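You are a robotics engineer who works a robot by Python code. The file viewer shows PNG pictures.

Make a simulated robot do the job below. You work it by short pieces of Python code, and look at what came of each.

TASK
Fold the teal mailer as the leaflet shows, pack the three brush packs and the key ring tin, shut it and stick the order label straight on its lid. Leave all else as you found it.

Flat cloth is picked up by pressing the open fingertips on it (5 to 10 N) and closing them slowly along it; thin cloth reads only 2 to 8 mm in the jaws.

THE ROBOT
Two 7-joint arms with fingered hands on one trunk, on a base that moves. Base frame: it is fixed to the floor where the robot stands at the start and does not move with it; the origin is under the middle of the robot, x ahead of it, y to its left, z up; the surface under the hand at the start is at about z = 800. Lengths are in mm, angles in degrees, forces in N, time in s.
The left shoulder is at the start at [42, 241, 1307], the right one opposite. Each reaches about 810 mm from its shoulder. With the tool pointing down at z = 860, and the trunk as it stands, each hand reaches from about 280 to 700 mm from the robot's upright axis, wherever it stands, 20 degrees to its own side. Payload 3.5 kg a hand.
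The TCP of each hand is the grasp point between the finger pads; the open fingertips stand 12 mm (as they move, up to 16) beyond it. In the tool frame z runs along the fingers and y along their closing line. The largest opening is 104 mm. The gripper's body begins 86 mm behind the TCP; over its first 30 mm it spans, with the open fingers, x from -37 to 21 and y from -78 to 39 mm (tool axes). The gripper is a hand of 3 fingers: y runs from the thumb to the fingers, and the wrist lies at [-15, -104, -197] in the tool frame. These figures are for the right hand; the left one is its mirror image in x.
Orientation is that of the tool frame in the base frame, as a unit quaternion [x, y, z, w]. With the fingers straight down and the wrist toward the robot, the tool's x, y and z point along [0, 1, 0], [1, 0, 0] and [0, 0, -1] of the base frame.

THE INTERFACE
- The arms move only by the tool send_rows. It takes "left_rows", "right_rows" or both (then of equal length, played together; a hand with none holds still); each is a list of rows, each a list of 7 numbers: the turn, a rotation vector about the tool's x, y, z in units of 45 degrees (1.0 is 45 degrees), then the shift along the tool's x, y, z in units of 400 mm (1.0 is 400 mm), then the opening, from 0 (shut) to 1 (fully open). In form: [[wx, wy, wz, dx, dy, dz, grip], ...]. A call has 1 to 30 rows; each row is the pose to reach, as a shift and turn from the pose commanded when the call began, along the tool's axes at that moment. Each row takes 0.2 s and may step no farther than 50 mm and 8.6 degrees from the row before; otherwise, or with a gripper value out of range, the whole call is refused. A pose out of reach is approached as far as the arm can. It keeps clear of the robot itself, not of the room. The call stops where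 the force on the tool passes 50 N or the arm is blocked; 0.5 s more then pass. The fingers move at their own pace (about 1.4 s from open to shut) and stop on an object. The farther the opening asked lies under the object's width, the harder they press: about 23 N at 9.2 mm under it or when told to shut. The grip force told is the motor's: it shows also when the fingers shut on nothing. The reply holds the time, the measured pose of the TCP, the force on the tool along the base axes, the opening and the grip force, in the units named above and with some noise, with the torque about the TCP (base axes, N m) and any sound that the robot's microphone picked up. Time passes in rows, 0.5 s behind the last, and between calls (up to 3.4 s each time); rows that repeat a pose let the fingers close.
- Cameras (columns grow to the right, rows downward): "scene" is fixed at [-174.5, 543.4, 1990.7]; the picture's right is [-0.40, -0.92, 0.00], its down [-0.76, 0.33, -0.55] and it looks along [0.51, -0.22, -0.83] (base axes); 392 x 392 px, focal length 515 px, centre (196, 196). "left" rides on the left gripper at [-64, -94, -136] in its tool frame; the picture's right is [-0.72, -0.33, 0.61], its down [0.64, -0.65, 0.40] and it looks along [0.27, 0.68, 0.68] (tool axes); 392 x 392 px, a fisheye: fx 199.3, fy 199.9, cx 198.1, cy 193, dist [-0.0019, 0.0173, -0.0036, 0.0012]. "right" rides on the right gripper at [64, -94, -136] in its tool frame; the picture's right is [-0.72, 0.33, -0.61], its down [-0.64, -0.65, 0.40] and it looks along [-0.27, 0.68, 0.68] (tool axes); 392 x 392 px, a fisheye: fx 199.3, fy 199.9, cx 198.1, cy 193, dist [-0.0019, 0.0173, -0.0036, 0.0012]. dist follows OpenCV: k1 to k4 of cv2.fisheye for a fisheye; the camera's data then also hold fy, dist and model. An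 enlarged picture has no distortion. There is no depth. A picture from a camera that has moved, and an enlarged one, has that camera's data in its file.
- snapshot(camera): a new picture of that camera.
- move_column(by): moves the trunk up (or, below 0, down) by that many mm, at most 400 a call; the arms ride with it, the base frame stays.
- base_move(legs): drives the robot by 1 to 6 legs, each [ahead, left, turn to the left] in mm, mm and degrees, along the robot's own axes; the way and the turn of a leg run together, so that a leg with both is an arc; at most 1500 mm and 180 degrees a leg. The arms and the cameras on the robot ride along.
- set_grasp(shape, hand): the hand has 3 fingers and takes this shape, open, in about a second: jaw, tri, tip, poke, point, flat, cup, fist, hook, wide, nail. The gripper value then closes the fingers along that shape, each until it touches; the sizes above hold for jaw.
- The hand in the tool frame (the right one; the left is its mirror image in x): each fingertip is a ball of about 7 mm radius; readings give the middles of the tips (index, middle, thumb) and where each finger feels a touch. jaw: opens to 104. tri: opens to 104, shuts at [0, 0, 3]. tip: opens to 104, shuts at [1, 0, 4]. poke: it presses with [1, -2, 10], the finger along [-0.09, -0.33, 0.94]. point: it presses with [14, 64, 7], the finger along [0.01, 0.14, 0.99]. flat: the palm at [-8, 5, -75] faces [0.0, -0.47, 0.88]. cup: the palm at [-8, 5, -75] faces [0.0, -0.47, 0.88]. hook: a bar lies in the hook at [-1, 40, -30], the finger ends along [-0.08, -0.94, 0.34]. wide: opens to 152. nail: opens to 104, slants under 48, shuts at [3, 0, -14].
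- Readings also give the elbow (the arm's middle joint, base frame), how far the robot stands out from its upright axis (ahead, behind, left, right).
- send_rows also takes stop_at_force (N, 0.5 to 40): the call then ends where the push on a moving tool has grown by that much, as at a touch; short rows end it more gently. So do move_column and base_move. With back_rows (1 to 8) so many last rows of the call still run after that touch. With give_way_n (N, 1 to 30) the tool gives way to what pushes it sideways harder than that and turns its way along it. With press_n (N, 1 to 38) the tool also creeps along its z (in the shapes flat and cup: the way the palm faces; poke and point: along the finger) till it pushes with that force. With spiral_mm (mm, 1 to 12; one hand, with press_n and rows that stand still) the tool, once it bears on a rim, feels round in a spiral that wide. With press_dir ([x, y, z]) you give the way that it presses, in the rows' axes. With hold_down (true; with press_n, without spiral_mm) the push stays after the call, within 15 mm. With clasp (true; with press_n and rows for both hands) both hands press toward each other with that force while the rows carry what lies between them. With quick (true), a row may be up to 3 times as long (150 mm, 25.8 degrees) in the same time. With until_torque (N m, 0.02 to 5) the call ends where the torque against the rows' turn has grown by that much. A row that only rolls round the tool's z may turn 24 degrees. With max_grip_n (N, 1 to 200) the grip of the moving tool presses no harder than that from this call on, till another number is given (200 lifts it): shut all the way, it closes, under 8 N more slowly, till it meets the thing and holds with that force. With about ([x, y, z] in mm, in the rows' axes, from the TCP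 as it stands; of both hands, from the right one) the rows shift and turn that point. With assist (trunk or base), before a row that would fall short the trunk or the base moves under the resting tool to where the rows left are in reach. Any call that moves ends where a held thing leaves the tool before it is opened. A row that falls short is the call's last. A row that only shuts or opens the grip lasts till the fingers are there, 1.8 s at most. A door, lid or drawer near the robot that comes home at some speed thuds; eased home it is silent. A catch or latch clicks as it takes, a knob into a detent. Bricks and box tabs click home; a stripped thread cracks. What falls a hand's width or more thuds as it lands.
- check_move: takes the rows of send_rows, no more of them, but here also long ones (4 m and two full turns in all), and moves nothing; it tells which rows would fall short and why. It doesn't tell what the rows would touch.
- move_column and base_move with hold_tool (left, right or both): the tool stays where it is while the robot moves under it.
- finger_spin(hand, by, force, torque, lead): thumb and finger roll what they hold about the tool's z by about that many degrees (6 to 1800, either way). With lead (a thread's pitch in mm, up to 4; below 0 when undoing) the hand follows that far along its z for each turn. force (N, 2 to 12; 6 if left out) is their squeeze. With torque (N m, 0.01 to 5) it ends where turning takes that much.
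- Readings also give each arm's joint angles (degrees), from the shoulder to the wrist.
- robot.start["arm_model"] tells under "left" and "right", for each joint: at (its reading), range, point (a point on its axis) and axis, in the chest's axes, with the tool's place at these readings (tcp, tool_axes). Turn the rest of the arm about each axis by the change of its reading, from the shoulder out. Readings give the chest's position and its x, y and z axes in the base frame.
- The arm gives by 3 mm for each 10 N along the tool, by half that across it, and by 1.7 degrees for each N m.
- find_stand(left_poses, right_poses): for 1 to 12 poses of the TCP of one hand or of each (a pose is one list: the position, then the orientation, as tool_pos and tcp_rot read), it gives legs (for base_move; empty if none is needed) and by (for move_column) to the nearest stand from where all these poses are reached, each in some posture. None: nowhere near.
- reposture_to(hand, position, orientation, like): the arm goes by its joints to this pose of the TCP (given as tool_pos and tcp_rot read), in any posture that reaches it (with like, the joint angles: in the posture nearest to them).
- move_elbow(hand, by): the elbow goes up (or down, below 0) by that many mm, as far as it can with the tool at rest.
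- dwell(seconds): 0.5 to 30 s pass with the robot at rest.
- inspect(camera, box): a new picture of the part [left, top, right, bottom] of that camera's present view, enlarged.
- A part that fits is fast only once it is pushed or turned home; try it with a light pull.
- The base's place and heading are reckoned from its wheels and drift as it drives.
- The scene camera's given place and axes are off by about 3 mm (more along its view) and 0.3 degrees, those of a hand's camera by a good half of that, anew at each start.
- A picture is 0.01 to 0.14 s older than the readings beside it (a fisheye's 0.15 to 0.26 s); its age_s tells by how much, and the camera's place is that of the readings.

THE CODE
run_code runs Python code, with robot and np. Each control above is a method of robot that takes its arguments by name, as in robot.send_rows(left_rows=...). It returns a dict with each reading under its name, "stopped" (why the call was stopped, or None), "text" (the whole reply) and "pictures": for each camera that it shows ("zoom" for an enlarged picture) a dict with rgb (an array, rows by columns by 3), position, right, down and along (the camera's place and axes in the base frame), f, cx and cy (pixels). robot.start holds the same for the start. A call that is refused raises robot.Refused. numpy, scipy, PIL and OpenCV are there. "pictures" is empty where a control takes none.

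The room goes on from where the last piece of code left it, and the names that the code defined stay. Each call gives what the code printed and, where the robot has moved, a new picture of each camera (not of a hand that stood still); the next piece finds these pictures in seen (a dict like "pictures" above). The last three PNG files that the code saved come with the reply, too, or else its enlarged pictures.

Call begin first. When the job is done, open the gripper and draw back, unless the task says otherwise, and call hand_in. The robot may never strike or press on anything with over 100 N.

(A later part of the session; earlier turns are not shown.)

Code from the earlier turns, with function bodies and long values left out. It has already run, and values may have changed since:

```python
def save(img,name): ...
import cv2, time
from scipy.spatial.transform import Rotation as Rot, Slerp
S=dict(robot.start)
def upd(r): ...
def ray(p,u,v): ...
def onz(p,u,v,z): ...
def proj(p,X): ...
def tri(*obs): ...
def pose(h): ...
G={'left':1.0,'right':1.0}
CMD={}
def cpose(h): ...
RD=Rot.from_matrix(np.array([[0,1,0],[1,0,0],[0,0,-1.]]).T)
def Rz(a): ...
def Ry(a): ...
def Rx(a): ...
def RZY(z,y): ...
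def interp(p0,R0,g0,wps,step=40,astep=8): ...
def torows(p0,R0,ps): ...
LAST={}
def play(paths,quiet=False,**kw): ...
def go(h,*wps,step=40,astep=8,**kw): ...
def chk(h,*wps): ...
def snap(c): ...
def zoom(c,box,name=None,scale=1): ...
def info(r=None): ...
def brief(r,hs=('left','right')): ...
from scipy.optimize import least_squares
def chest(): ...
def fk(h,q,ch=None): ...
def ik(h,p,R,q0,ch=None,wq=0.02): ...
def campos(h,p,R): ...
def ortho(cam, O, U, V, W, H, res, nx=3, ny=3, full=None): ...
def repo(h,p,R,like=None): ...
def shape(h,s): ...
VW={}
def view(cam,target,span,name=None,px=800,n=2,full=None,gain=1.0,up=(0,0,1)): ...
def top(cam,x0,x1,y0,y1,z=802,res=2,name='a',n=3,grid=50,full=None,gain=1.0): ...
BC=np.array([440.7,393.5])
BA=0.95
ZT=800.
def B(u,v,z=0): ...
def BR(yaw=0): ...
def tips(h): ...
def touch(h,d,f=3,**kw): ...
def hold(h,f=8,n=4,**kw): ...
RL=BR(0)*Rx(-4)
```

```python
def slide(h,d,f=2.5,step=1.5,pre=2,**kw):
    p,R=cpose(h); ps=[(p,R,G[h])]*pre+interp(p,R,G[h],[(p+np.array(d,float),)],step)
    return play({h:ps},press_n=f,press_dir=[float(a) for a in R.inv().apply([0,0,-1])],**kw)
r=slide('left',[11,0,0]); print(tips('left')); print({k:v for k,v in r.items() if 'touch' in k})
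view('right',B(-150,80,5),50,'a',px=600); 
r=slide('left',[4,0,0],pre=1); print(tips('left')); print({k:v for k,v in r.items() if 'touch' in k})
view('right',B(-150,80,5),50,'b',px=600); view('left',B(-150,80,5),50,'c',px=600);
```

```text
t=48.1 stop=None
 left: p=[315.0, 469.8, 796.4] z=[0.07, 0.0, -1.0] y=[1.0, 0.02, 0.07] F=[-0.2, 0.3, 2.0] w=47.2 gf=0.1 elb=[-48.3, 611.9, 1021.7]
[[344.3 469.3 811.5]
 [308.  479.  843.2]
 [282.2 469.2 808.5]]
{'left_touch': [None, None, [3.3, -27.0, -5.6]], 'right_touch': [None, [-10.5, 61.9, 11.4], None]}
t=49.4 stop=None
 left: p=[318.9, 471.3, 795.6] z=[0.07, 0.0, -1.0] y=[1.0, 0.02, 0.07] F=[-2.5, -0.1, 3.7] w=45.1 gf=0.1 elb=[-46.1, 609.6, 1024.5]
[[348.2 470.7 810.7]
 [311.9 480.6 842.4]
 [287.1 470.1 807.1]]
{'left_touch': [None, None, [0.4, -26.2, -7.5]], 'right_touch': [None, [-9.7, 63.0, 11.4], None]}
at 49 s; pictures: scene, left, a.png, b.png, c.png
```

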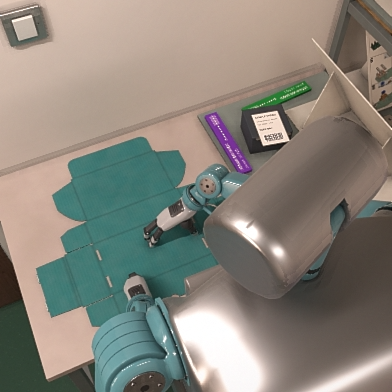

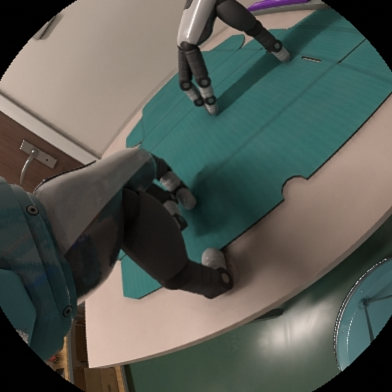

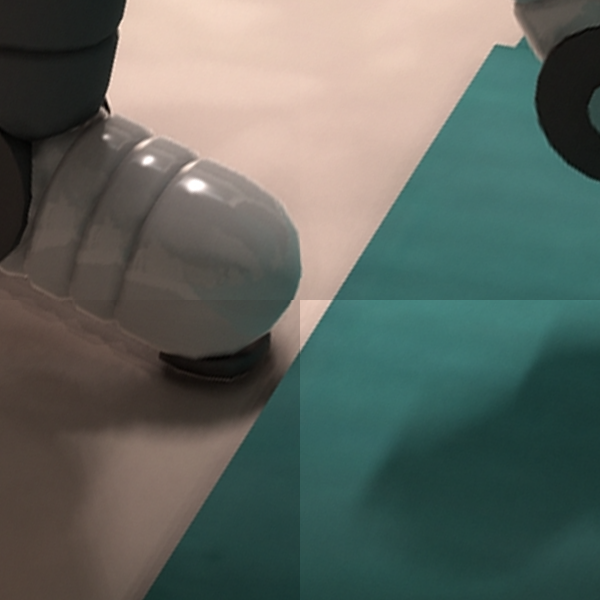

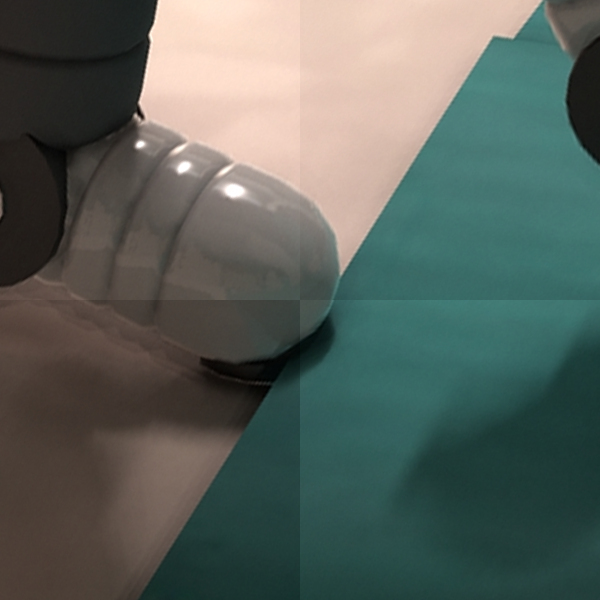

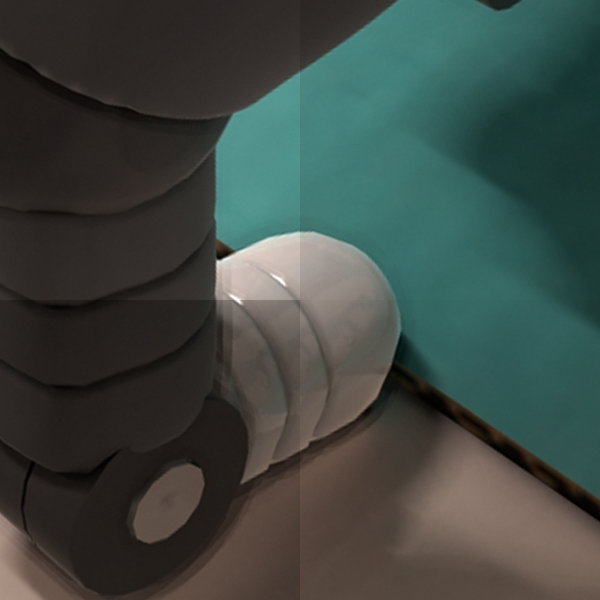

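```python
print(S['left_fingertips'])
r=slide('left',[1.5,0,0],pre=1); print(tips('left'),S['left_touch'],S['left_fingertips'])
p,R=cpose('left')
r=go('left',(p+[0.5,0,4],),(p+[2,0,14],),step=3); print(tips('left'),S['left_touch'])
view('right',B(-150,80,10),70,'b',px=600); view('left',B(-150,80,10),70,'c',px=600);
```

```text
[[-1.0, 30.2, -13.1], [9.4, -3.7, -47.1], [-0.7, -31.0, -13.6]]
t=50.3 stop=None
 left: p=[318.8, 470.3, 796.1] z=[0.07, 0.0, -1.0] y=[1.0, 0.02, 0.07] F=[-3.9, 1.3, 3.6] w=48.0 gf=0.0 elb=[-43.4, 609.9, 1024.2]
[[348.1 469.7 811.1]
 [311.9 479.5 842.9]
 [286.  469.2 807.5]] [None, None, [0.8, -26.7, -7.1]] [[-1.0, 30.2, -13.1], [9.4, -3.7, -47.1], [-0.6, -32.0, -13.5]]
t=52.0 stop=None
 left: p=[322.6, 471.1, 807.7] z=[0.07, 0.0, -1.0] y=[1.0, 0.02, 0.07] F=[0.1, 0.5, 0.4] w=46.6 gf=0.1 elb=[-40.9, 612.2, 1021.2]
[[351.9 470.5 822.8]
 [315.6 480.2 854.5]
 [290.7 469.9 820.2]] [None, None, [0.8, -26.7, -7.1]]
at 52 s; pictures: scene, left, b.png, c.png
```

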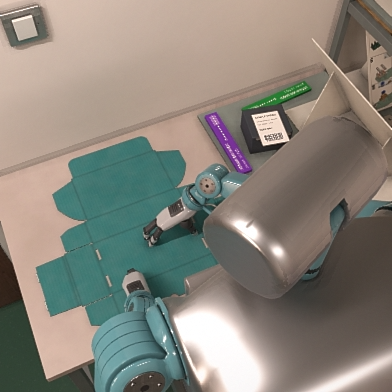

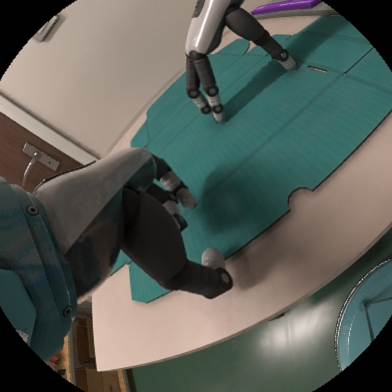

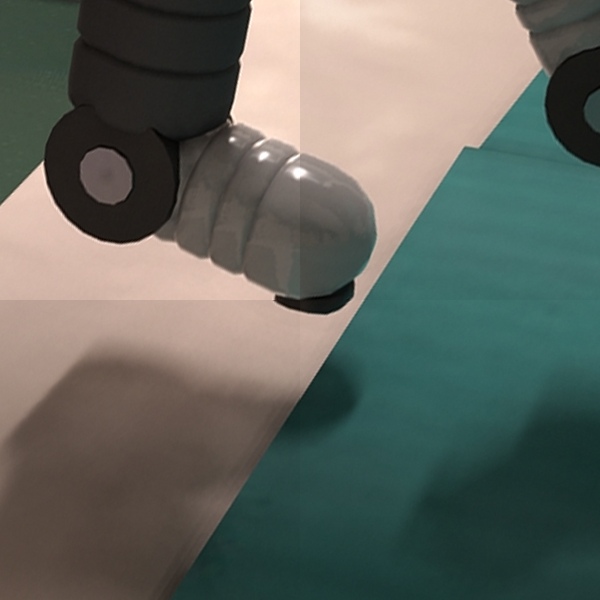

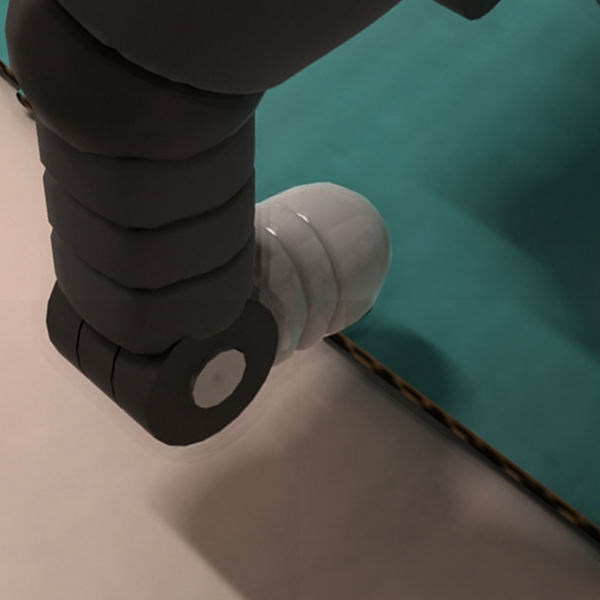

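```python
def upd(r):
    S['left_touch']=None;S['right_touch']=None
    for k,v in r.items():
        if k not in('pictures','text'): S[k]=v
    return r
def tw(h):
    p,R=pose(h); return [None if t is None else (p+R.apply(t)).round(1).tolist() for t in (S[h+'_touch'] or [])]
RL=BR(0)*Rx(-1)
go('left',(B(-130,80,12),RL),(B(-130,80,2),RL),step=5,quiet=True)
touch('left',[0,0,-12],3)
r=slide('left',[0,0,0],f=8,pre=6); print(tips('left'),tw('left'))
for i in range(3):
    r=slide('left',[4,0,0],f=8,pre=0); print(tips('left')[2],tw('left'))
view('right',B(-150,80,5),50,'a',px=600); view('left',B(-150,80,5),50,'b',px=600);
```

```text
t=54.7 stop=stopped in row 3 (left hand): the force on the tool changed by as much as was asked; the commanded pose now lies on the row's line, as far along as the tool got
 left: p=[309.5, 470.8, 797.6] z=[0.03, -0.0, -1.0] y=[1.0, 0.01, 0.03] F=[-0.6, 0.7, 1.9] w=46.3 gf=0.1 elb=[-47.5, 611.5, 1023.1]
t=56.5 stop=None
 left: p=[309.6, 471.6, 795.7] z=[0.03, -0.01, -1.0] y=[1.0, 0.01, 0.03] F=[-2.1, 0.3, 8.3] w=46.4 gf=0.1 elb=[-49.7, 610.1, 1023.9]
[[339.3 471.1 809.8]
 [304.2 481.2 842.6]
 [278.1 470.5 809.2]] [[337.1, 467.3, 804.2], None, None]
t=57.5 stop=None
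 left: p=[312.3, 471.8, 795.6] z=[0.03, -0.01, -1.0] y=[1.0, 0.01, 0.03] F=[-3.6, 0.2, 7.8] w=46.9 gf=0.1 elb=[-44.3, 611.6, 1021.9]
[280.8 470.7 809.1] [[340.2, 468.3, 803.5], None, None]
t=58.5 stop=None
 left: p=[316.3, 471.1, 794.9] z=[0.03, -0.01, -1.0] y=[1.0, 0.01, 0.03] F=[-3.1, 0.5, 9.7] w=46.4 gf=0.1 elb=[-42.6, 610.3, 1018.7]
[284.8 470.  808.4] [[344.4, 467.4, 801.3], None, None]
t=59.4 stop=None
 left: p=[320.3, 470.3, 796.9] z=[0.03, -0.01, -1.0] y=[1.0, 0.01, 0.03] F=[-5.4, 0.0, 8.5] w=47.8 gf=0.0 elb=[-36.5, 612.5, 1022.4]
[288.7 469.  809.3] [[348.3, 466.8, 803.6], None, [292.6, 471.4, 802.0]]
at 59 s; pictures: scene, left, a.png, b.png
```

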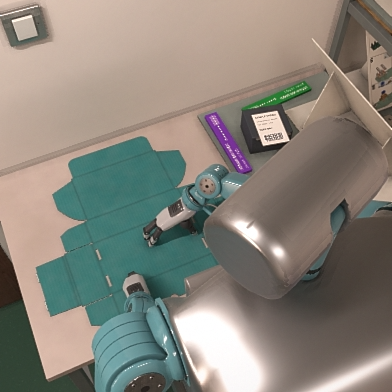

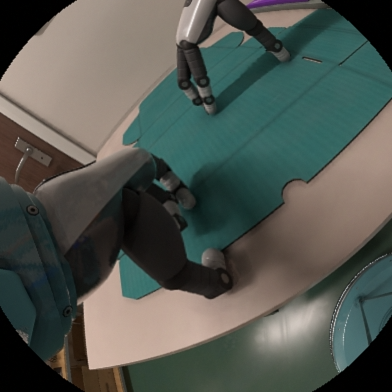

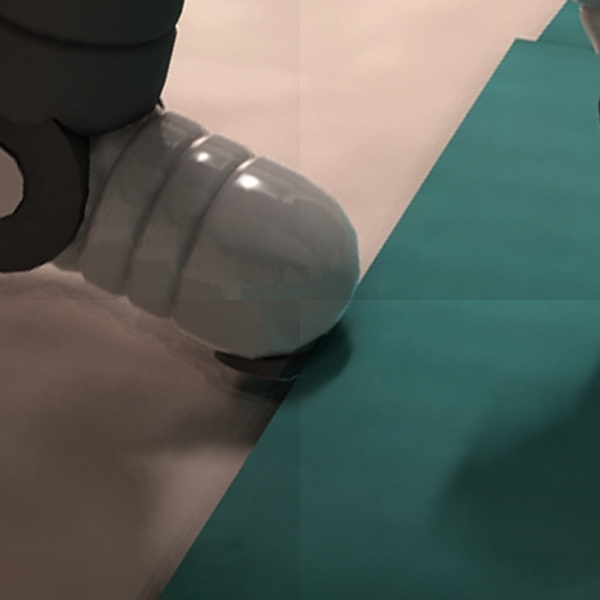

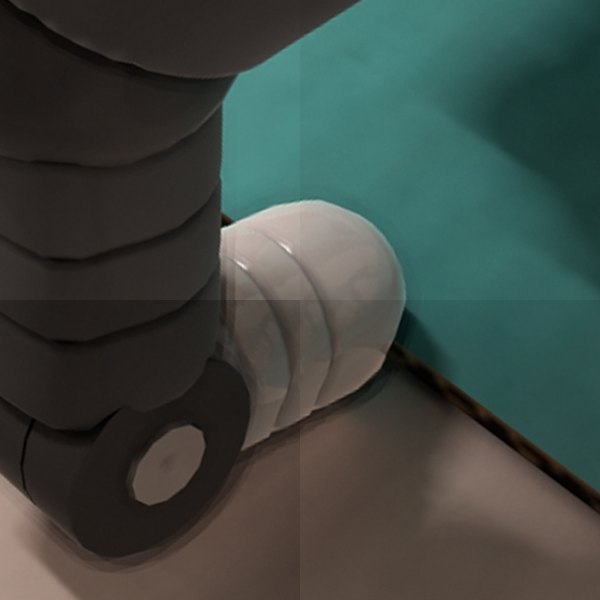

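```python
def both(l=None,r=None,step=40,astep=8,**kw):
    paths={}
    for h,w in(('left',l),('right',r)):
        if w is not None:
            p0,R0=cpose(h); paths[h]=interp(p0,R0,G[h],w,step,astep)
    if len(paths)==2 and len(paths['left'])!=len(paths['right']):
        n=max(map(len,paths.values()))
        for h in paths:
            if len(paths[h])<n:
                p0,R0=cpose(h); ps=[(p0,R0,G[h])]+paths[h]; m=len(ps)-1; out=[]
                for i in range(1,n+1):
                    s=i*m/n; k=min(int(np.ceil(s-1e-9)),m); f=s-(k-1); a,b=ps[k-1],ps[k]
                    out.append((a[0]+(b[0]-a[0])*f,a[1]*Rot.from_rotvec((a[1].inv()*b[1]).as_rotvec()*f),b[2]))
                paths[h]=out
    return play(paths,**kw)
def drive(*legs,**kw):
    r=upd(robot.base_move(legs=[list(map(float,l)) for l in legs],**kw)); LAST['r']=r; CMD.clear(); brief(r); print(r['robot x, y, heading']); return r
pl,_=cpose('left');pr,_=cpose('right')
both([(pl+[-4,0,10],),(pl+[40,60,110],BR(-20))],[(pr+[0,0,15],),(pr+[-20,-60,100],BR(40))],step=30)
shape('left','point');shape('right','point')
drive([-130,200,0])
```

```text
t=61.0 stop=None
 left: p=[364.9, 530.9, 901.7] z=[-0.01, 0.01, -1.0] y=[0.95, -0.32, -0.01] F=[-0.2, -0.5, -0.5] w=47.2 gf=0.0 elb=[36.1, 720.9, 1067.3]
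 right: p=[428.2, 273.9, 909.0] z=[-0.01, -0.01, -1.0] y=[0.75, 0.66, -0.02] F=[0.0, -0.2, 0.2] w=104.0 gf=0.1 elb=[172.5, -2.3, 1040.0]
left point [[-13.1, 64.9, -0.4], [10.1, -8.3, -51.8], [-18.9, 34.6, -28.2]] 0.0
right point [[13.8, 63.8, 0.3], [-10.5, -7.9, -51.8], [19.4, 33.5, -28.0]] 0.1
t=66.3 stop=None
 left: p=[232.7, 731.4, 901.7] z=[-0.01, 0.01, -1.0] y=[0.95, -0.32, -0.01] F=[0.1, -0.4, 0.5] w=95.8 gf=0.1 elb=[-95.9, 923.1, 1067.2]
 right: p=[297.9, 473.9, 910.8] z=[-0.01, -0.01, -1.0] y=[0.75, 0.66, -0.02] F=[0.0, -0.5, 1.2] w=0.1 gf=0.1 elb=[47.2, 197.6, 1036.8]
[-126.4, 498.1, -0.5]
at 66 s; pictures: scene, right, left
```

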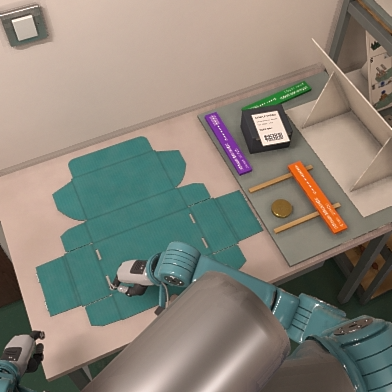

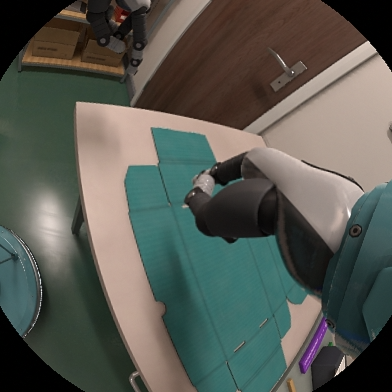

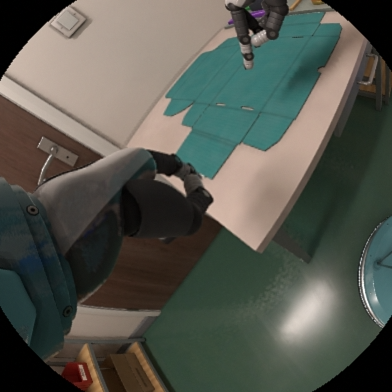

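```python
SC1=seen['scene']
top('scene',200,860,-330,760,res=1.1,name='a',n=4)
top('right',200,620,220,760,res=2,name='b',n=3)
view('left',tips('right')[0]+[-20,-20,30],160,'c',px=600);
```

```text
at 66 s; pictures: a.png, b.png, c.png
```

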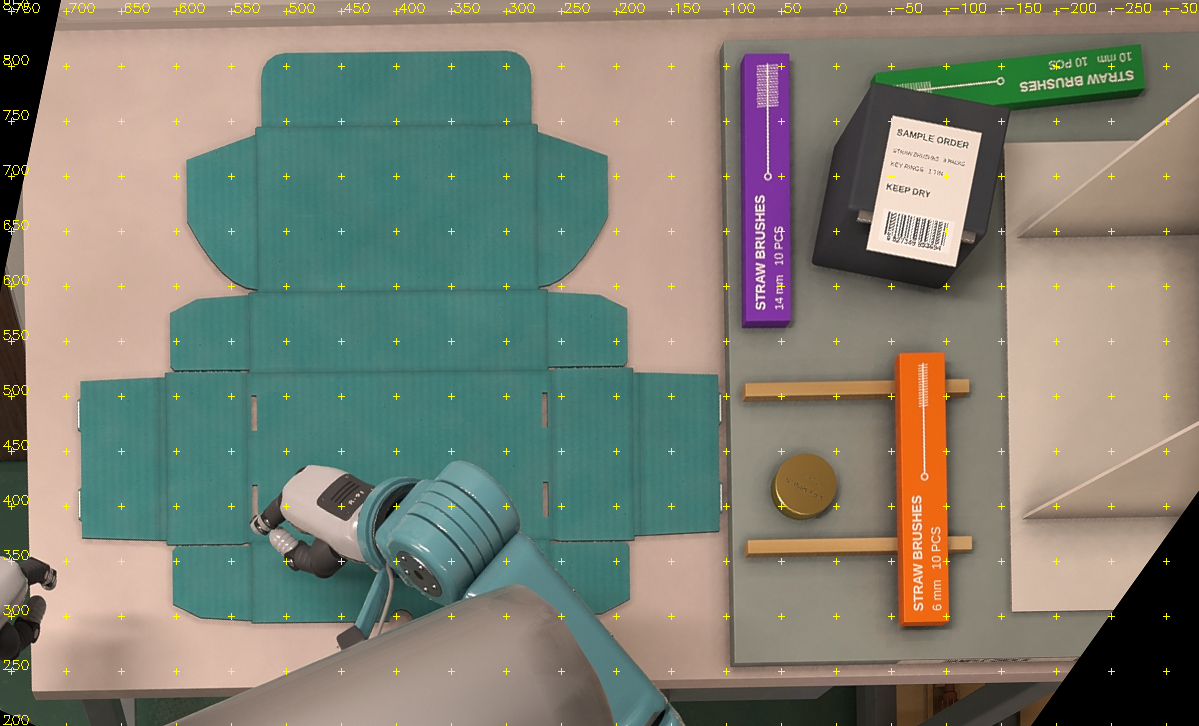

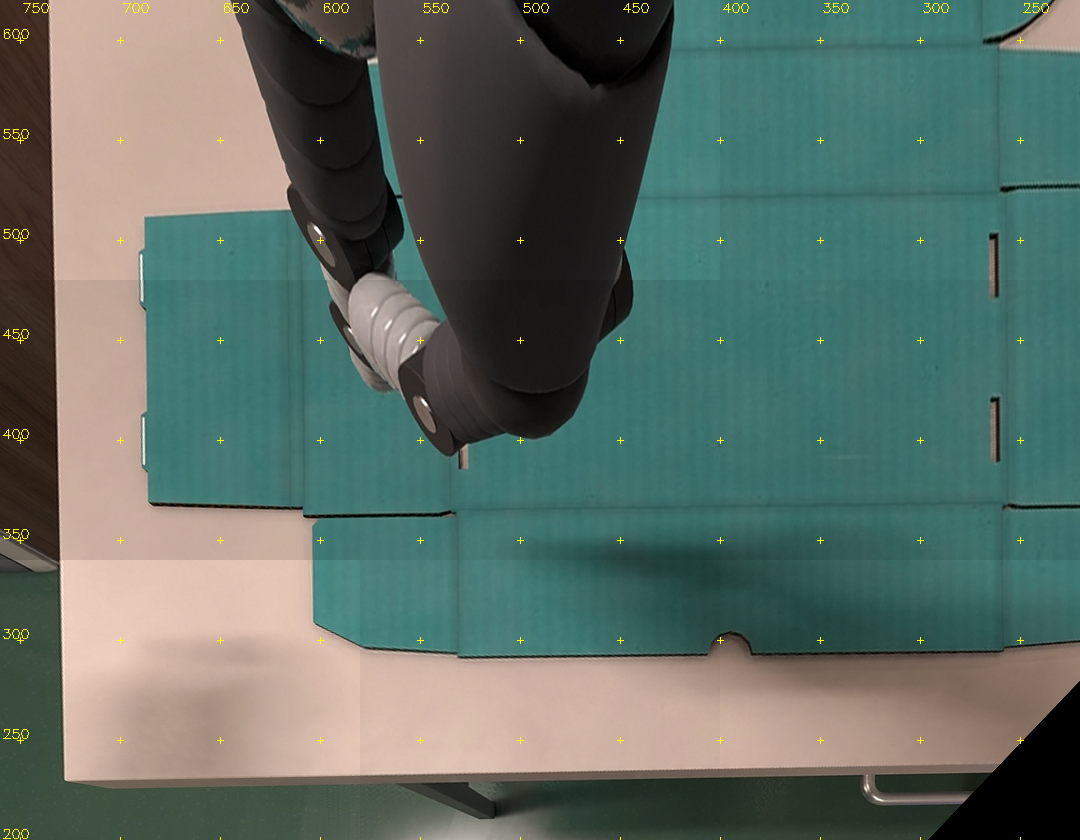

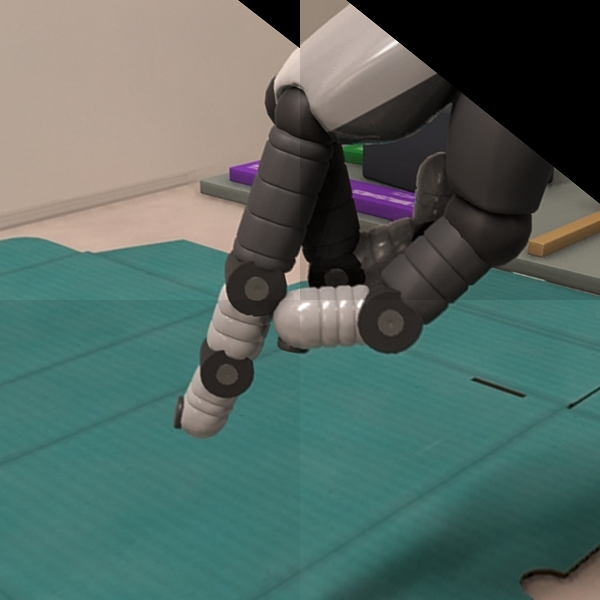

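```python
print(S['left_fingertips'],S['right_fingertips'])
BC=np.array([444.5,395.0]);BA=0.75
PT={'left':np.array([-13.5,64.3,0]),'right':np.array([13.8,63.8,0])}
def at(X,R,loc): return np.array(X,float)-R.apply(loc)
Rl=Rz(-25)*RD*Rx(-5);Rr=Rz(35)*RD*Rx(-5)
both([(at(B(0,80,70),Rl,PT['left']),Rl),(at(B(0,80,16),Rl,PT['left']),Rl)],[(at(B(0,-100,90),Rr,PT['right']),Rr),(at(B(0,-100,16),Rr,PT['right']),Rr)])
print(tips('left'),tips('right'))
def drag(dl,dr,f=4,step=8,pre=5,**kw):
    paths={}
    for h,d in(('left',dl),('right',dr)):
        if d is None: continue
        p,R=cpose(h); n=int(np.ceil(max(np.linalg.norm(x) for x in(dl,dr) if x is not None)/step))
        paths[h]=[(p,R,G[h])]*pre+[(p+np.array(d,float)*i/n,R,G[h]) for i in range(1,n+1)]
    return play(paths,press_n=f,**kw)
```

```text
[[-13.2, 62.3, 0.4], [9.6, -6.9, -57.0], [-17.8, 31.1, -27.4]] [[12.9, 59.0, 3.5], [-10.2, -6.8, -56.6], [16.6, 31.0, -26.8]]
t=69.1 stop=None
 left: p=[391.2, 515.4, 811.3] z=[0.08, -0.04, -1.0] y=[0.9, -0.42, 0.09] F=[0.1, 0.5, 1.1] w=95.8 gf=0.1 elb=[66.4, 741.7, 1040.8]
 right: p=[401.0, 246.7, 807.9] z=[0.07, 0.06, -1.0] y=[0.82, 0.57, 0.09] F=[0.2, 0.9, -0.5] w=0.1 gf=0.0 elb=[43.6, 120.8, 1068.3]
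[[441.9 477.2 816.4]
 [384.4 529.1 867.5]
 [409.6 487.2 841.3]] [[442.  291.2 809.6]
 [397.5 231.3 863.6]
 [415.  276.5 837.4]]
at 69 s; pictures: scene, right, left
```

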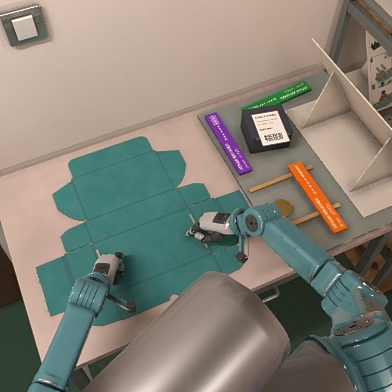

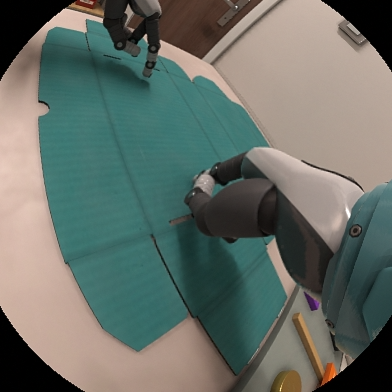

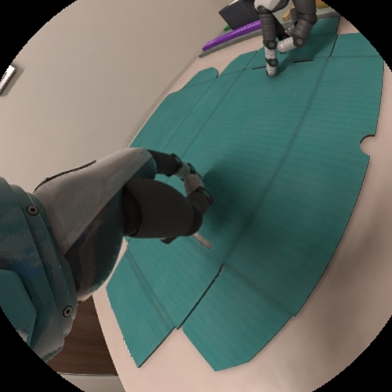

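```python
go('left',(cpose('left')[0]+[0,0,-6],),quiet=True)
d=np.array([-20,45,0.])
drag(d,d,pre=8); print(tips('left')[0],tips('right')[0],tw('left'),tw('right'))
top('scene',150,860,80,800,res=1.2,name='a',n=3);
```

```text
t=73.2 stop=None
 left: p=[374.8, 555.3, 799.9] z=[0.1, -0.05, -0.99] y=[0.9, -0.42, 0.11] F=[0.6, -1.6, 5.4] w=0.2 gf=0.1 elb=[41.8, 781.3, 1031.5]
 right: p=[383.6, 292.0, 801.3] z=[0.08, 0.05, -1.0] y=[0.82, 0.57, 0.09] F=[0.2, -2.2, 4.1] w=95.8 gf=0.0 elb=[30.8, 133.7, 1054.3]
[426.9 516.3 807.9] [426.6 338.6 807.7] [[426.8, 515.2, 803.1], None, None] [[426.3, 338.8, 802.7], None, None]
at 73 s; pictures: scene, right, left, a.png
```

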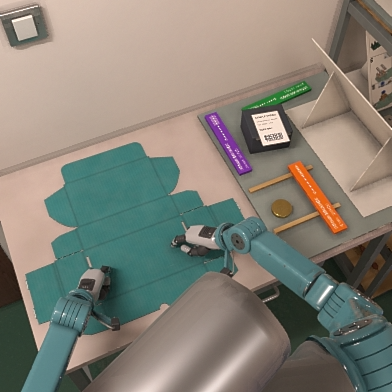

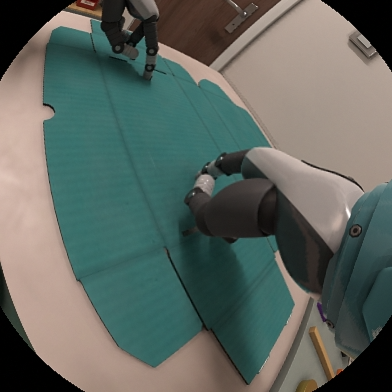

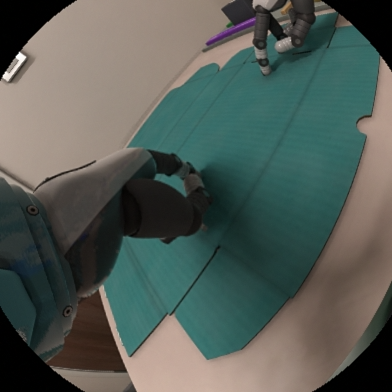

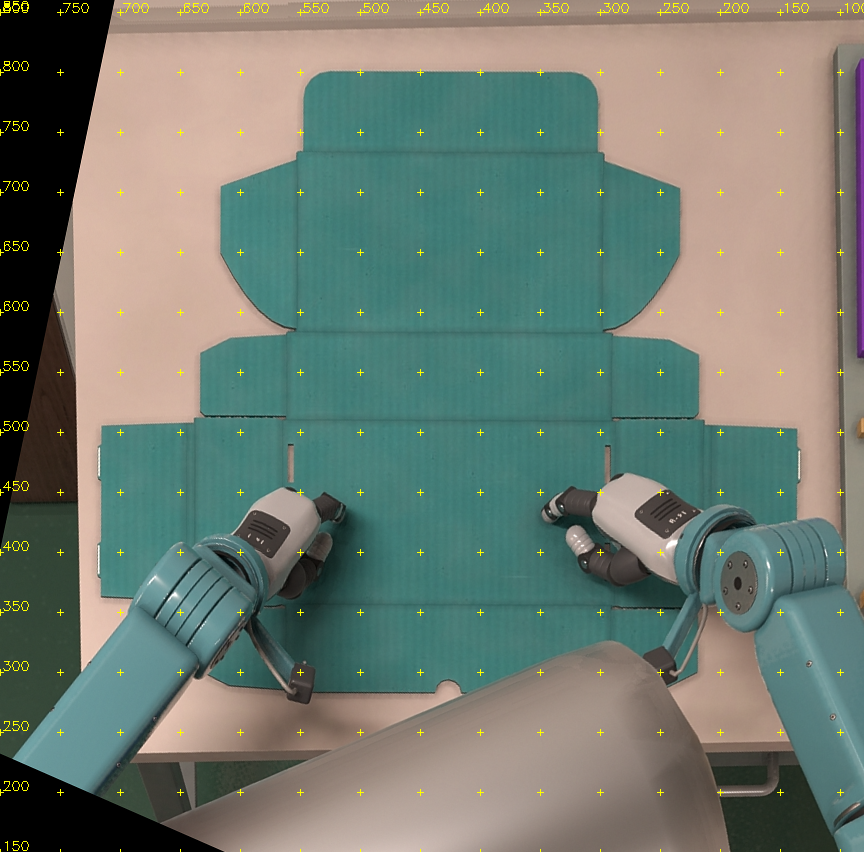

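```python
d=np.array([-98,186,0.])
chk('right',(cpose('right')[0]+d,)); chk('left',(cpose('left')[0]+d,))
drag(d/2,d/2,pre=1,f=5); drag(d/2,d/2,pre=0,f=5); print(tips('left')[0],tips('right')[0],tw('left'),tw('right'))
top('scene',150,860,250,950,res=1.2,name='a',n=3);
```

```text
every row is in reach
right fingertips at the last pose, as now bent (base frame): [[326.0, 526.0, 806.0], [279.0, 464.0, 856.0], [297.0, 510.0, 830.0]]
every row is in reach
left fingertips at the last pose, as now bent (base frame): [[328.0, 705.0, 806.0], [269.0, 758.0, 855.0], [294.0, 715.0, 829.0]]
t=76.7 stop=None
 left: p=[326.8, 648.2, 800.6] z=[0.1, -0.05, -0.99] y=[0.9, -0.42, 0.12] F=[0.5, -2.2, 9.1] w=0.2 gf=0.0 elb=[-11.6, 863.1, 1038.7]
 right: p=[334.1, 385.9, 801.1] z=[0.08, 0.06, -1.0] y=[0.82, 0.57, 0.1] F=[1.2, -2.4, 4.9] w=95.8 gf=0.1 elb=[-1.8, 175.0, 1026.6]
t=80.0 stop=None
 left: p=[278.8, 740.8, 800.4] z=[0.1, -0.05, -0.99] y=[0.9, -0.42, 0.11] F=[1.9, -2.4, 8.7] w=96.0 gf=0.1 elb=[-57.0, 939.3, 1080.6]
 right: p=[285.5, 480.0, 802.1] z=[0.08, 0.06, -0.99] y=[0.82, 0.57, 0.1] F=[0.4, -1.4, 5.1] w=95.8 gf=0.0 elb=[-31.2, 236.1, 1005.8]
[329.  701.6 806.7] [329.  525.4 808.2] [[330.0, 699.9, 802.4], None, None] [[328.2, 525.9, 803.4], None, None]
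at 80 s; pictures: scene, right, left, a.png
```

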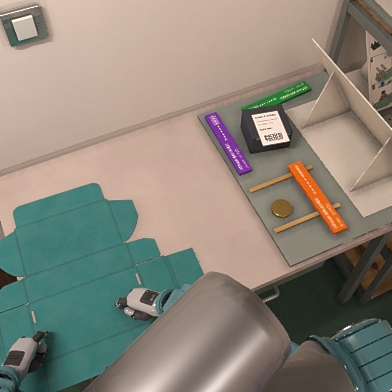

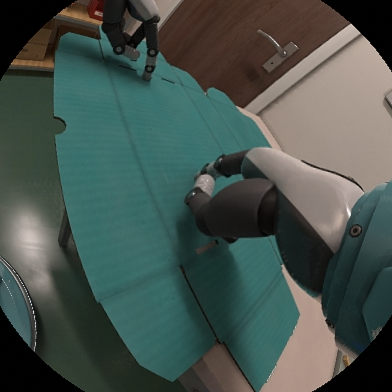

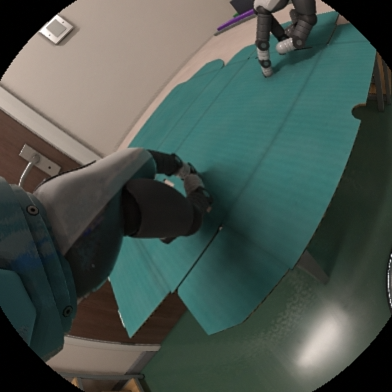

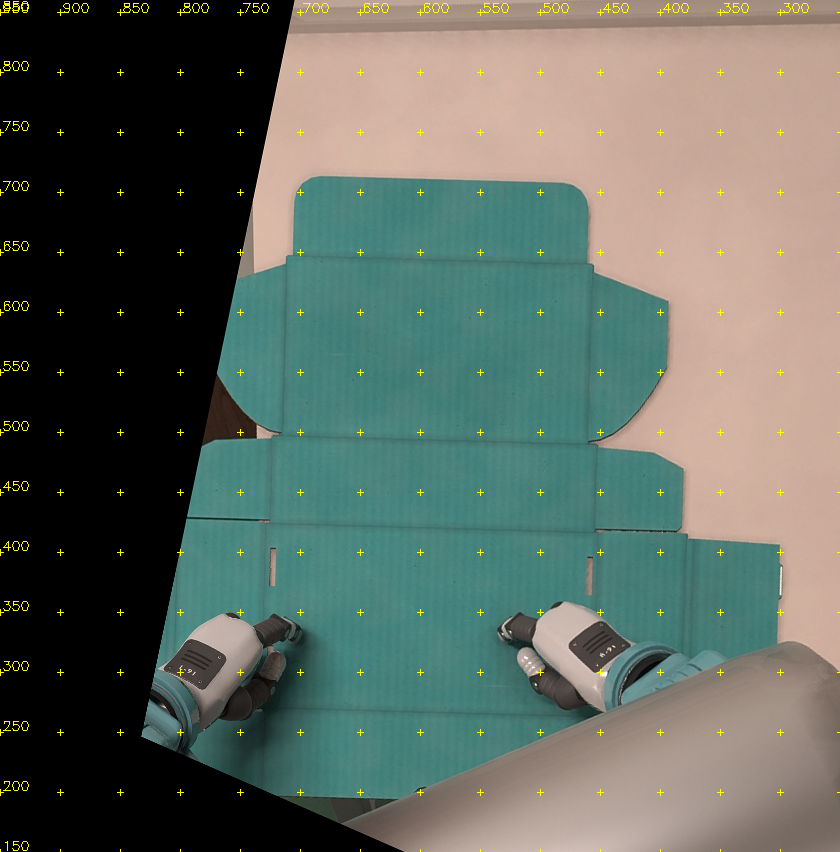

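```python
p=cpose('left')[0]
go('left',(p+[0,0,15],),(p+[8,-45,15],),(p+[8,-45,3],),quiet=True)
drag([0,0,0.1],[0,0,0.1],pre=5,f=4,quiet=True)
drag([-14,50,0],[-6,50,0],pre=0,f=4); print(tips('left')[0],tips('right')[0])
p=cpose('left')[0]
go('left',(p+[0,0,20],),(p+[-20,60,130],Rz(-30)*RD))
shape('left','flat')
top('scene',150,760,250,850,res=1.4,name='a',n=3);
view('right',cpose('left')[0]+[30,-20,30],240,'b',px=700);
```

```text
t=84.7 stop=None
 left: p=[272.8, 745.2, 800.3] z=[0.1, -0.05, -0.99] y=[0.9, -0.42, 0.11] F=[1.5, -2.0, 6.5] w=0.0 gf=0.0 elb=[-60.9, 942.4, 1080.5]
 right: p=[277.2, 529.2, 802.2] z=[0.08, 0.05, -1.0] y=[0.82, 0.57, 0.09] F=[0.7, -2.1, 2.3] w=0.0 gf=0.1 elb=[-32.2, 274.2, 1006.8]
[323.9 705.6 808.9] [321.  576.7 807.8]
t=86.4 stop=None
 left: p=[252.3, 806.8, 927.8] z=[-0.02, 0.01, -1.0] y=[0.87, -0.49, -0.02] F=[-0.2, -0.6, 0.3] w=0.0 gf=0.1 elb=[-56.2, 1019.0, 1193.8]
left flat [[-12.0, 92.0, -21.0], [10.9, 101.6, -15.9], [-40.8, 56.2, -47.6]] 96.1
at 87 s; pictures: scene, right, left, a.png, b.png
```

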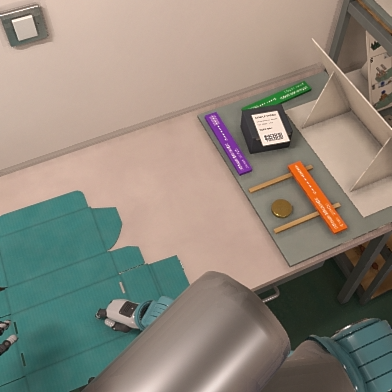

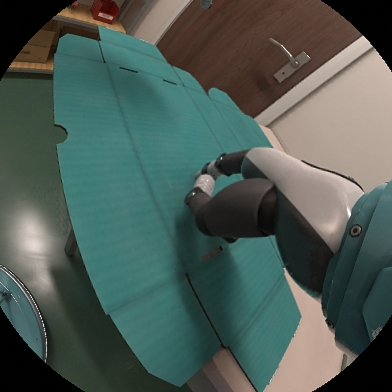

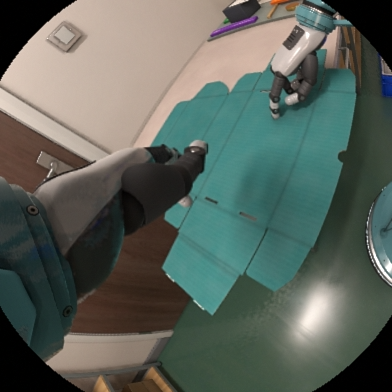

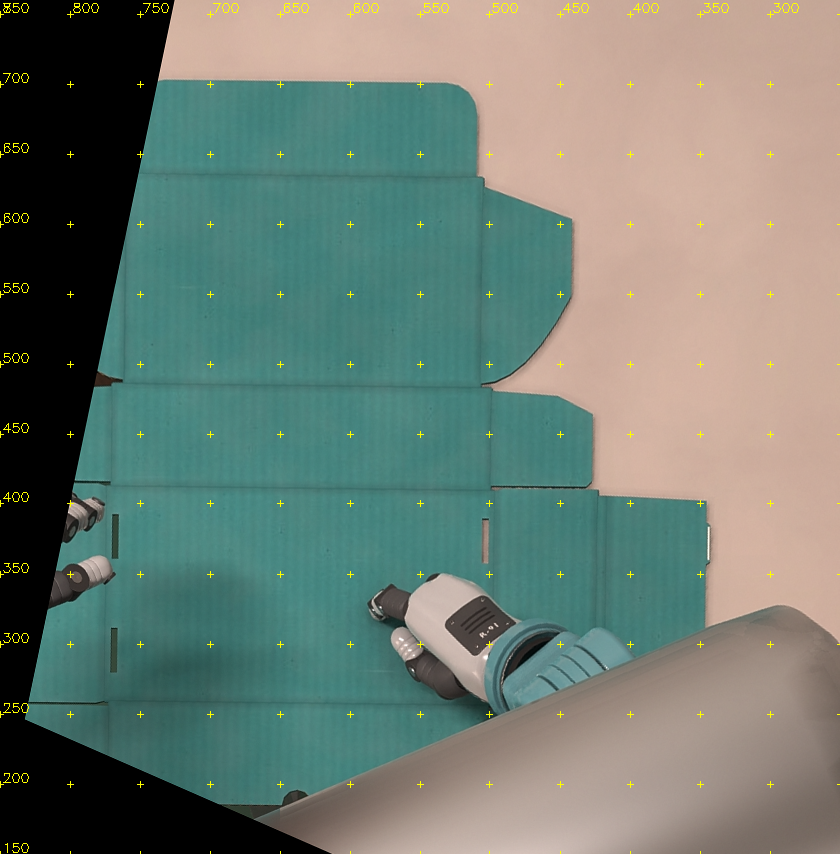

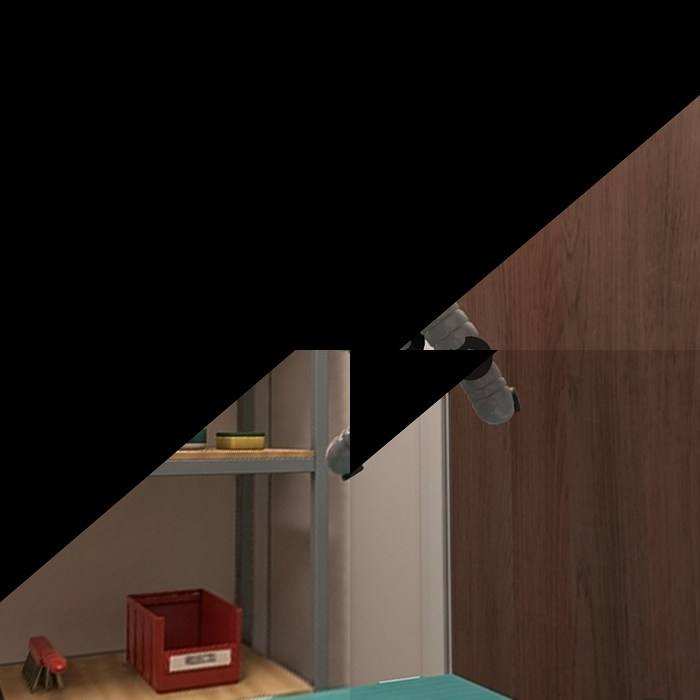

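```python
BC=np.array([333.,634.]);BA=-0.2
p=cpose('right')[0]
go('right',(p+[0,0,20],),(B(15,-90,70),BR(80)),quiet=True)
shape('right','jaw')
go('right',(B(15,-60,60),BR(80)),(B(15,-60,17),BR(80)))
hold('right',10,n=8); print(tips('right')); info()
print(S['left_fingertips'])
top('left',150,520,450,950,res=2,name='a',n=3);
```

```text
right jaw [[5.8, 59.7, 3.0], [-11.4, 50.4, 5.1], [2.2, -53.1, 4.3]] 93.7
t=91.2 stop=None
 right: p=[348.3, 574.3, 815.1] z=[-0.0, -0.01, -1.0] y=[0.18, 0.98, -0.01] F=[0.6, -1.0, -0.4] w=98.9 gf=0.1 elb=[137.3, 311.2, 1111.1]
t=92.9 stop=None
 right: p=[349.6, 575.4, 813.5] z=[0.01, 0.01, -1.0] y=[0.18, 0.98, 0.01] F=[-2.8, -2.7, 9.6] w=98.9 gf=0.0 elb=[136.3, 311.7, 1112.1]
[[354.4 635.2 811.2]
 [371.4 632.8 809.8]
 [339.3 516.9 811.9]]
    left_joint angles: [8.1, 71.0, -30.4, 119.5, 52.8, -43.5, 12.9]
    left_elbow: [-56.2, 1019.0, 1193.8]
    right_joint angles: [49.9, -5.8, -61.3, 38.4, 70.7, -47.3, -56.1]
    right_elbow: [136.3, 311.7, 1112.1]
    right joints allow a turn about the tool's z of: [80.0, 0.0]
    trunk travel left (down, up): [-399.0, 355.0]
    robot x, y, heading: [-126.6, 498.4, -0.5]
    stands out: [530.0, 240.0, 595.0, 299.0]
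    chest position: [-110.7, 497.0, 1307.2]
[[-12.2, 96.0, -23.9], [10.7, 106.2, -19.9], [-40.9, 56.8, -47.4]]
at 93 s; pictures: scene, right, left, a.png
```

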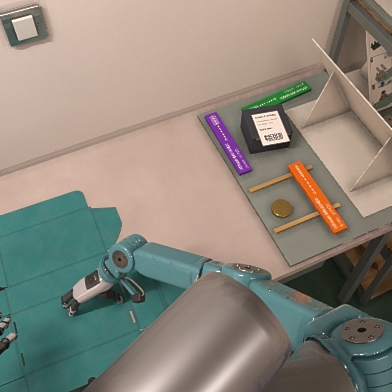

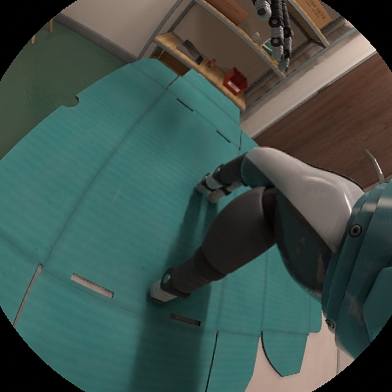

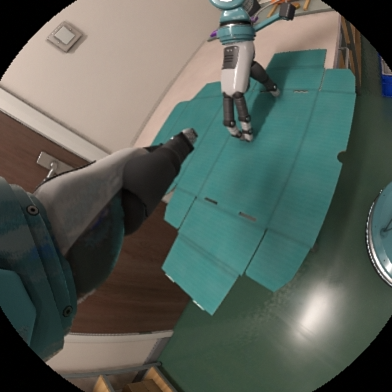

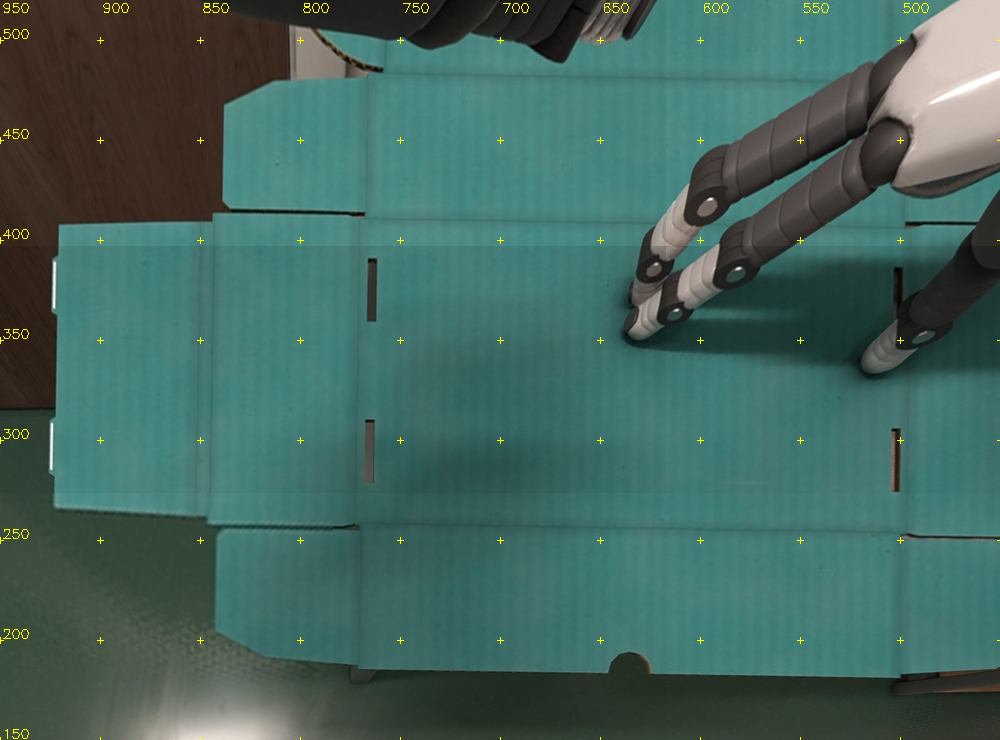

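```python
BC=np.array([332.6,633.3]);BA=-1.0
D2,W2,HW=77.3,138.,72.5
def mirror(P,s): return [(u,v*s) for u,v in P]
PAN={'base':(None,None,None,[(-D2,-W2),(-D2,W2),(D2,W2),(D2,-W2)]),
 'F':('base',(-D2,0),(0,1),[(-D2,-135.5),(-149.8,-135.5),(-149.8,-10),(-139,0),(-149.8,10),(-149.8,135.5),(-D2,135.5)]),
 'K':('base',(D2,0),(0,-1),[(D2,-135.5),(149.8,-135.5),(149.8,135.5),(D2,135.5)]),
 'L':('K',(149.8,0),(0,-1),[(149.8,-127.7),(299.5,-127.7),(299.5,127.7),(149.8,127.7)]),
 'T':('L',(299.5,0),(0,-1),[(299.5,-122.5),(346,-122.5),(360,-116),(366.5,-102),(366.5,102),(360,116),(346,122.5),(299.5,122.5)])}
for n,s in(('l',1),('r',-1)):
    PAN['Fe'+n]=('F',(0,135.5*s),(s,0),mirror([(-79.3,135.5),(-79.3,203),(-83,208.5),(-132,208.5),(-144.5,184),(-148,135.5)],s))
    PAN['Ke'+n]=('K',(0,135.5*s),(s,0),mirror([(79.3,135.5),(79.3,203),(83,208.5),(132,208.5),(144.5,184),(148,135.5)],s))
    PAN['O'+n]=('base',(0,W2*s),(s,0),mirror([(-78,W2),(-78,212.5),(78,212.5),(78,W2)],s))
    PAN['S'+n]=('O'+n,(0,212.5*s),(s,0),mirror([(-74,212.5),(-74,218.8),(74,218.8),(74,212.5)],s))
    PAN['I'+n]=('S'+n,(0,218.8*s),(s,0),mirror([(-74,218.8),(-71,290.5),(-55,290.5),(-53,293.7),(-28,293.7),(-26,290.5),(26,290.5),(28,293.7),(53,293.7),(55,290.5),(71,290.5),(74,218.8)],s))
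    PAN['W'+n]=('L',(0,127.7*s),(s,0),mirror([(152,127.7),(156,143),(166,158),(190,178),(218,191.7),(271,191.7),(292.5,127.7)],s))
ANG={k:0. for k in PAN}
ZH=1.5
def ptf(name,A):
    par,o,ax,_=PAN[name]
    if par is None: return np.eye(3),np.zeros(3)
    R,t=ptf(par,A); o=np.array([*o,0.]); Ri=Rot.from_rotvec(np.array([*ax,0.])*np.radians(A[name])).as_matrix()
    return R@Ri, R@(o-Ri@o)+t
def PP(name,u,v,w=0,A=None,bc=None,ba=None,**kw):
    A=dict(A or ANG); A.update(kw); R,t=ptf(name,A); q=R@np.array([u,v,w],float)+t
    bc=BC if bc is None else bc; a=np.radians(BA if ba is None else ba)
    return np.array([bc[0]+q[0]*np.cos(a)-q[1]*np.sin(a),bc[1]+q[0]*np.sin(a)+q[1]*np.cos(a),ZT+ZH+q[2]])
def overlay(v,name,A=None,**kw):
    im=np.ascontiguousarray(v['rgb'].copy())
    for k,(par,o,ax,P) in PAN.items():
        X=np.array([PP(k,u,vv,0,A,**kw) for u,vv in P])
        for i in range(len(X)):
            seg=np.linspace(X[i],X[(i+1)%len(X)],12)
            if ((seg-v['position'])@v['along']).min()<5: continue
            q=proj(v,seg)
            if np.abs(q).max()<5000: cv2.polylines(im,[np.round((q-.5)*8).astype(np.int32)],False,(255,200,0),1,cv2.LINE_AA,3)
    save(im,name+'.png')
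def fitang(v,obs,free,apply=True):
    # obs: (view or None, panel,u,v,px,py)
    def unpack(x):
        A=dict(ANG);bc=BC.copy();ba=BA
        for k,a in zip(free,x):
            if k=='x':bc[0]=a
            elif k=='y':bc[1]=a
            elif k=='a':ba=a
            else:A[k]=a
        return A,bc,ba
    def f(x):
        A,bc,ba=unpack(x);e=[]
        for o in obs:
            vv=v if len(o)==5 else VW[o[5]] if isinstance(o[5],str) else o[5]
            c,d=ray(vv,o[3],o[4]);X=PP(o[0],o[1],o[2],0,A,bc,ba)-c;e+=list(X-d*(X@d))
        return np.array(e)
    x0=[BC[0] if k=='x' else BC[1] if k=='y' else BA if k=='a' else ANG[k] for k in free]
    s=least_squares(f,x0);print(dict(zip(free,s.x.round(1))),'res',np.linalg.norm(s.fun.reshape(-1,3),axis=1))
    if apply:
        A,bc,ba=unpack(s.x);ANG.update(A);globals()['BC']=bc;globals()['BA']=ba
FT=np.array([10.7,106,-20.])
Rf=BR(-30)*Rx(-20)
print(Rf.apply(np.array(S['left_fingertips'])-FT))
def fw(th,rho=56,v=70): return PP('F',-D2-rho,v,-9,F=th)
w0=[(at(B(-190,70,90),Rf,FT),Rf),(at(B(-185,70,-22),Rf,FT),Rf),(at(B(-133,70,-22),Rf,FT),Rf)]
chk('left',*w0,(at(fw(60),Rf,FT),Rf),(at(fw(130),Rf,FT),Rf))
```

```text
[[-21.  -14.1   0.2]
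 [  0.2  -0.1  -0. ]
 [-74.2 -15.6   8.9]]
every row is in reach
left fingertips at the last pose, as now bent (base frame): [[265.0, 691.0, 851.0], [286.0, 705.0, 851.0], [212.0, 689.0, 859.0]]
at 93 s; pictures: scene
```

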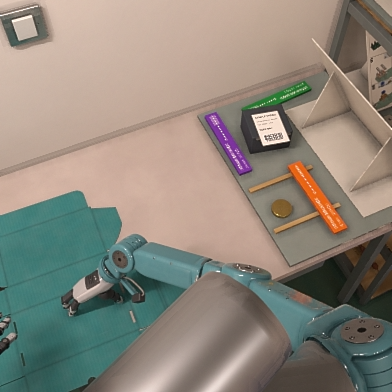

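```python
w0=[(at(B(-190,70,90),Rf,FT),Rf),(at(B(-185,70,-26),Rf,FT),Rf)]
go('left',*w0)
go('left',(at(B(-124,70,-26),Rf,FT),Rf),step=10); print(tips('left'),tw('left')); info()
v=view('left',B(-130,70,-5),160,'a');
```

```text
t=95.1 stop=None
 left: p=[65.0, 746.4, 719.7] z=[0.29, -0.18, -0.94] y=[0.8, -0.49, 0.34] F=[0.1, -0.3, 0.0] w=0.0 gf=0.0 elb=[-233.0, 900.1, 1089.7]
t=97.7 stop=None
 left: p=[125.8, 746.3, 719.3] z=[0.3, -0.17, -0.94] y=[0.8, -0.49, 0.34] F=[0.8, 0.4, 0.1] w=0.0 gf=0.0 elb=[-187.6, 910.4, 1075.7]
[[189.6 693.3 774.6]
 [210.8 707.3 774.5]
 [136.3 691.9 783.2]] []
    left_joint angles: [-25.8, 36.6, -22.8, 88.8, -12.5, 10.6, 30.9]
    left_elbow: [-187.6, 910.4, 1075.7]
    right_joint angles: [49.9, -5.9, -61.3, 38.4, 70.7, -47.1, -56.0]
    right_elbow: [133.8, 313.0, 1107.5]
    left joints allow a turn about the tool's z of: [250.0, -50.0]
    trunk travel left (down, up): [-399.0, 355.0]
    robot x, y, heading: [-126.6, 498.4, -0.5]
    stands out: [531.0, 240.0, 485.0, 299.0]
    chest position: [-109.5, 497.1, 1305.9]
at 98 s; pictures: scene, left, a.png
```

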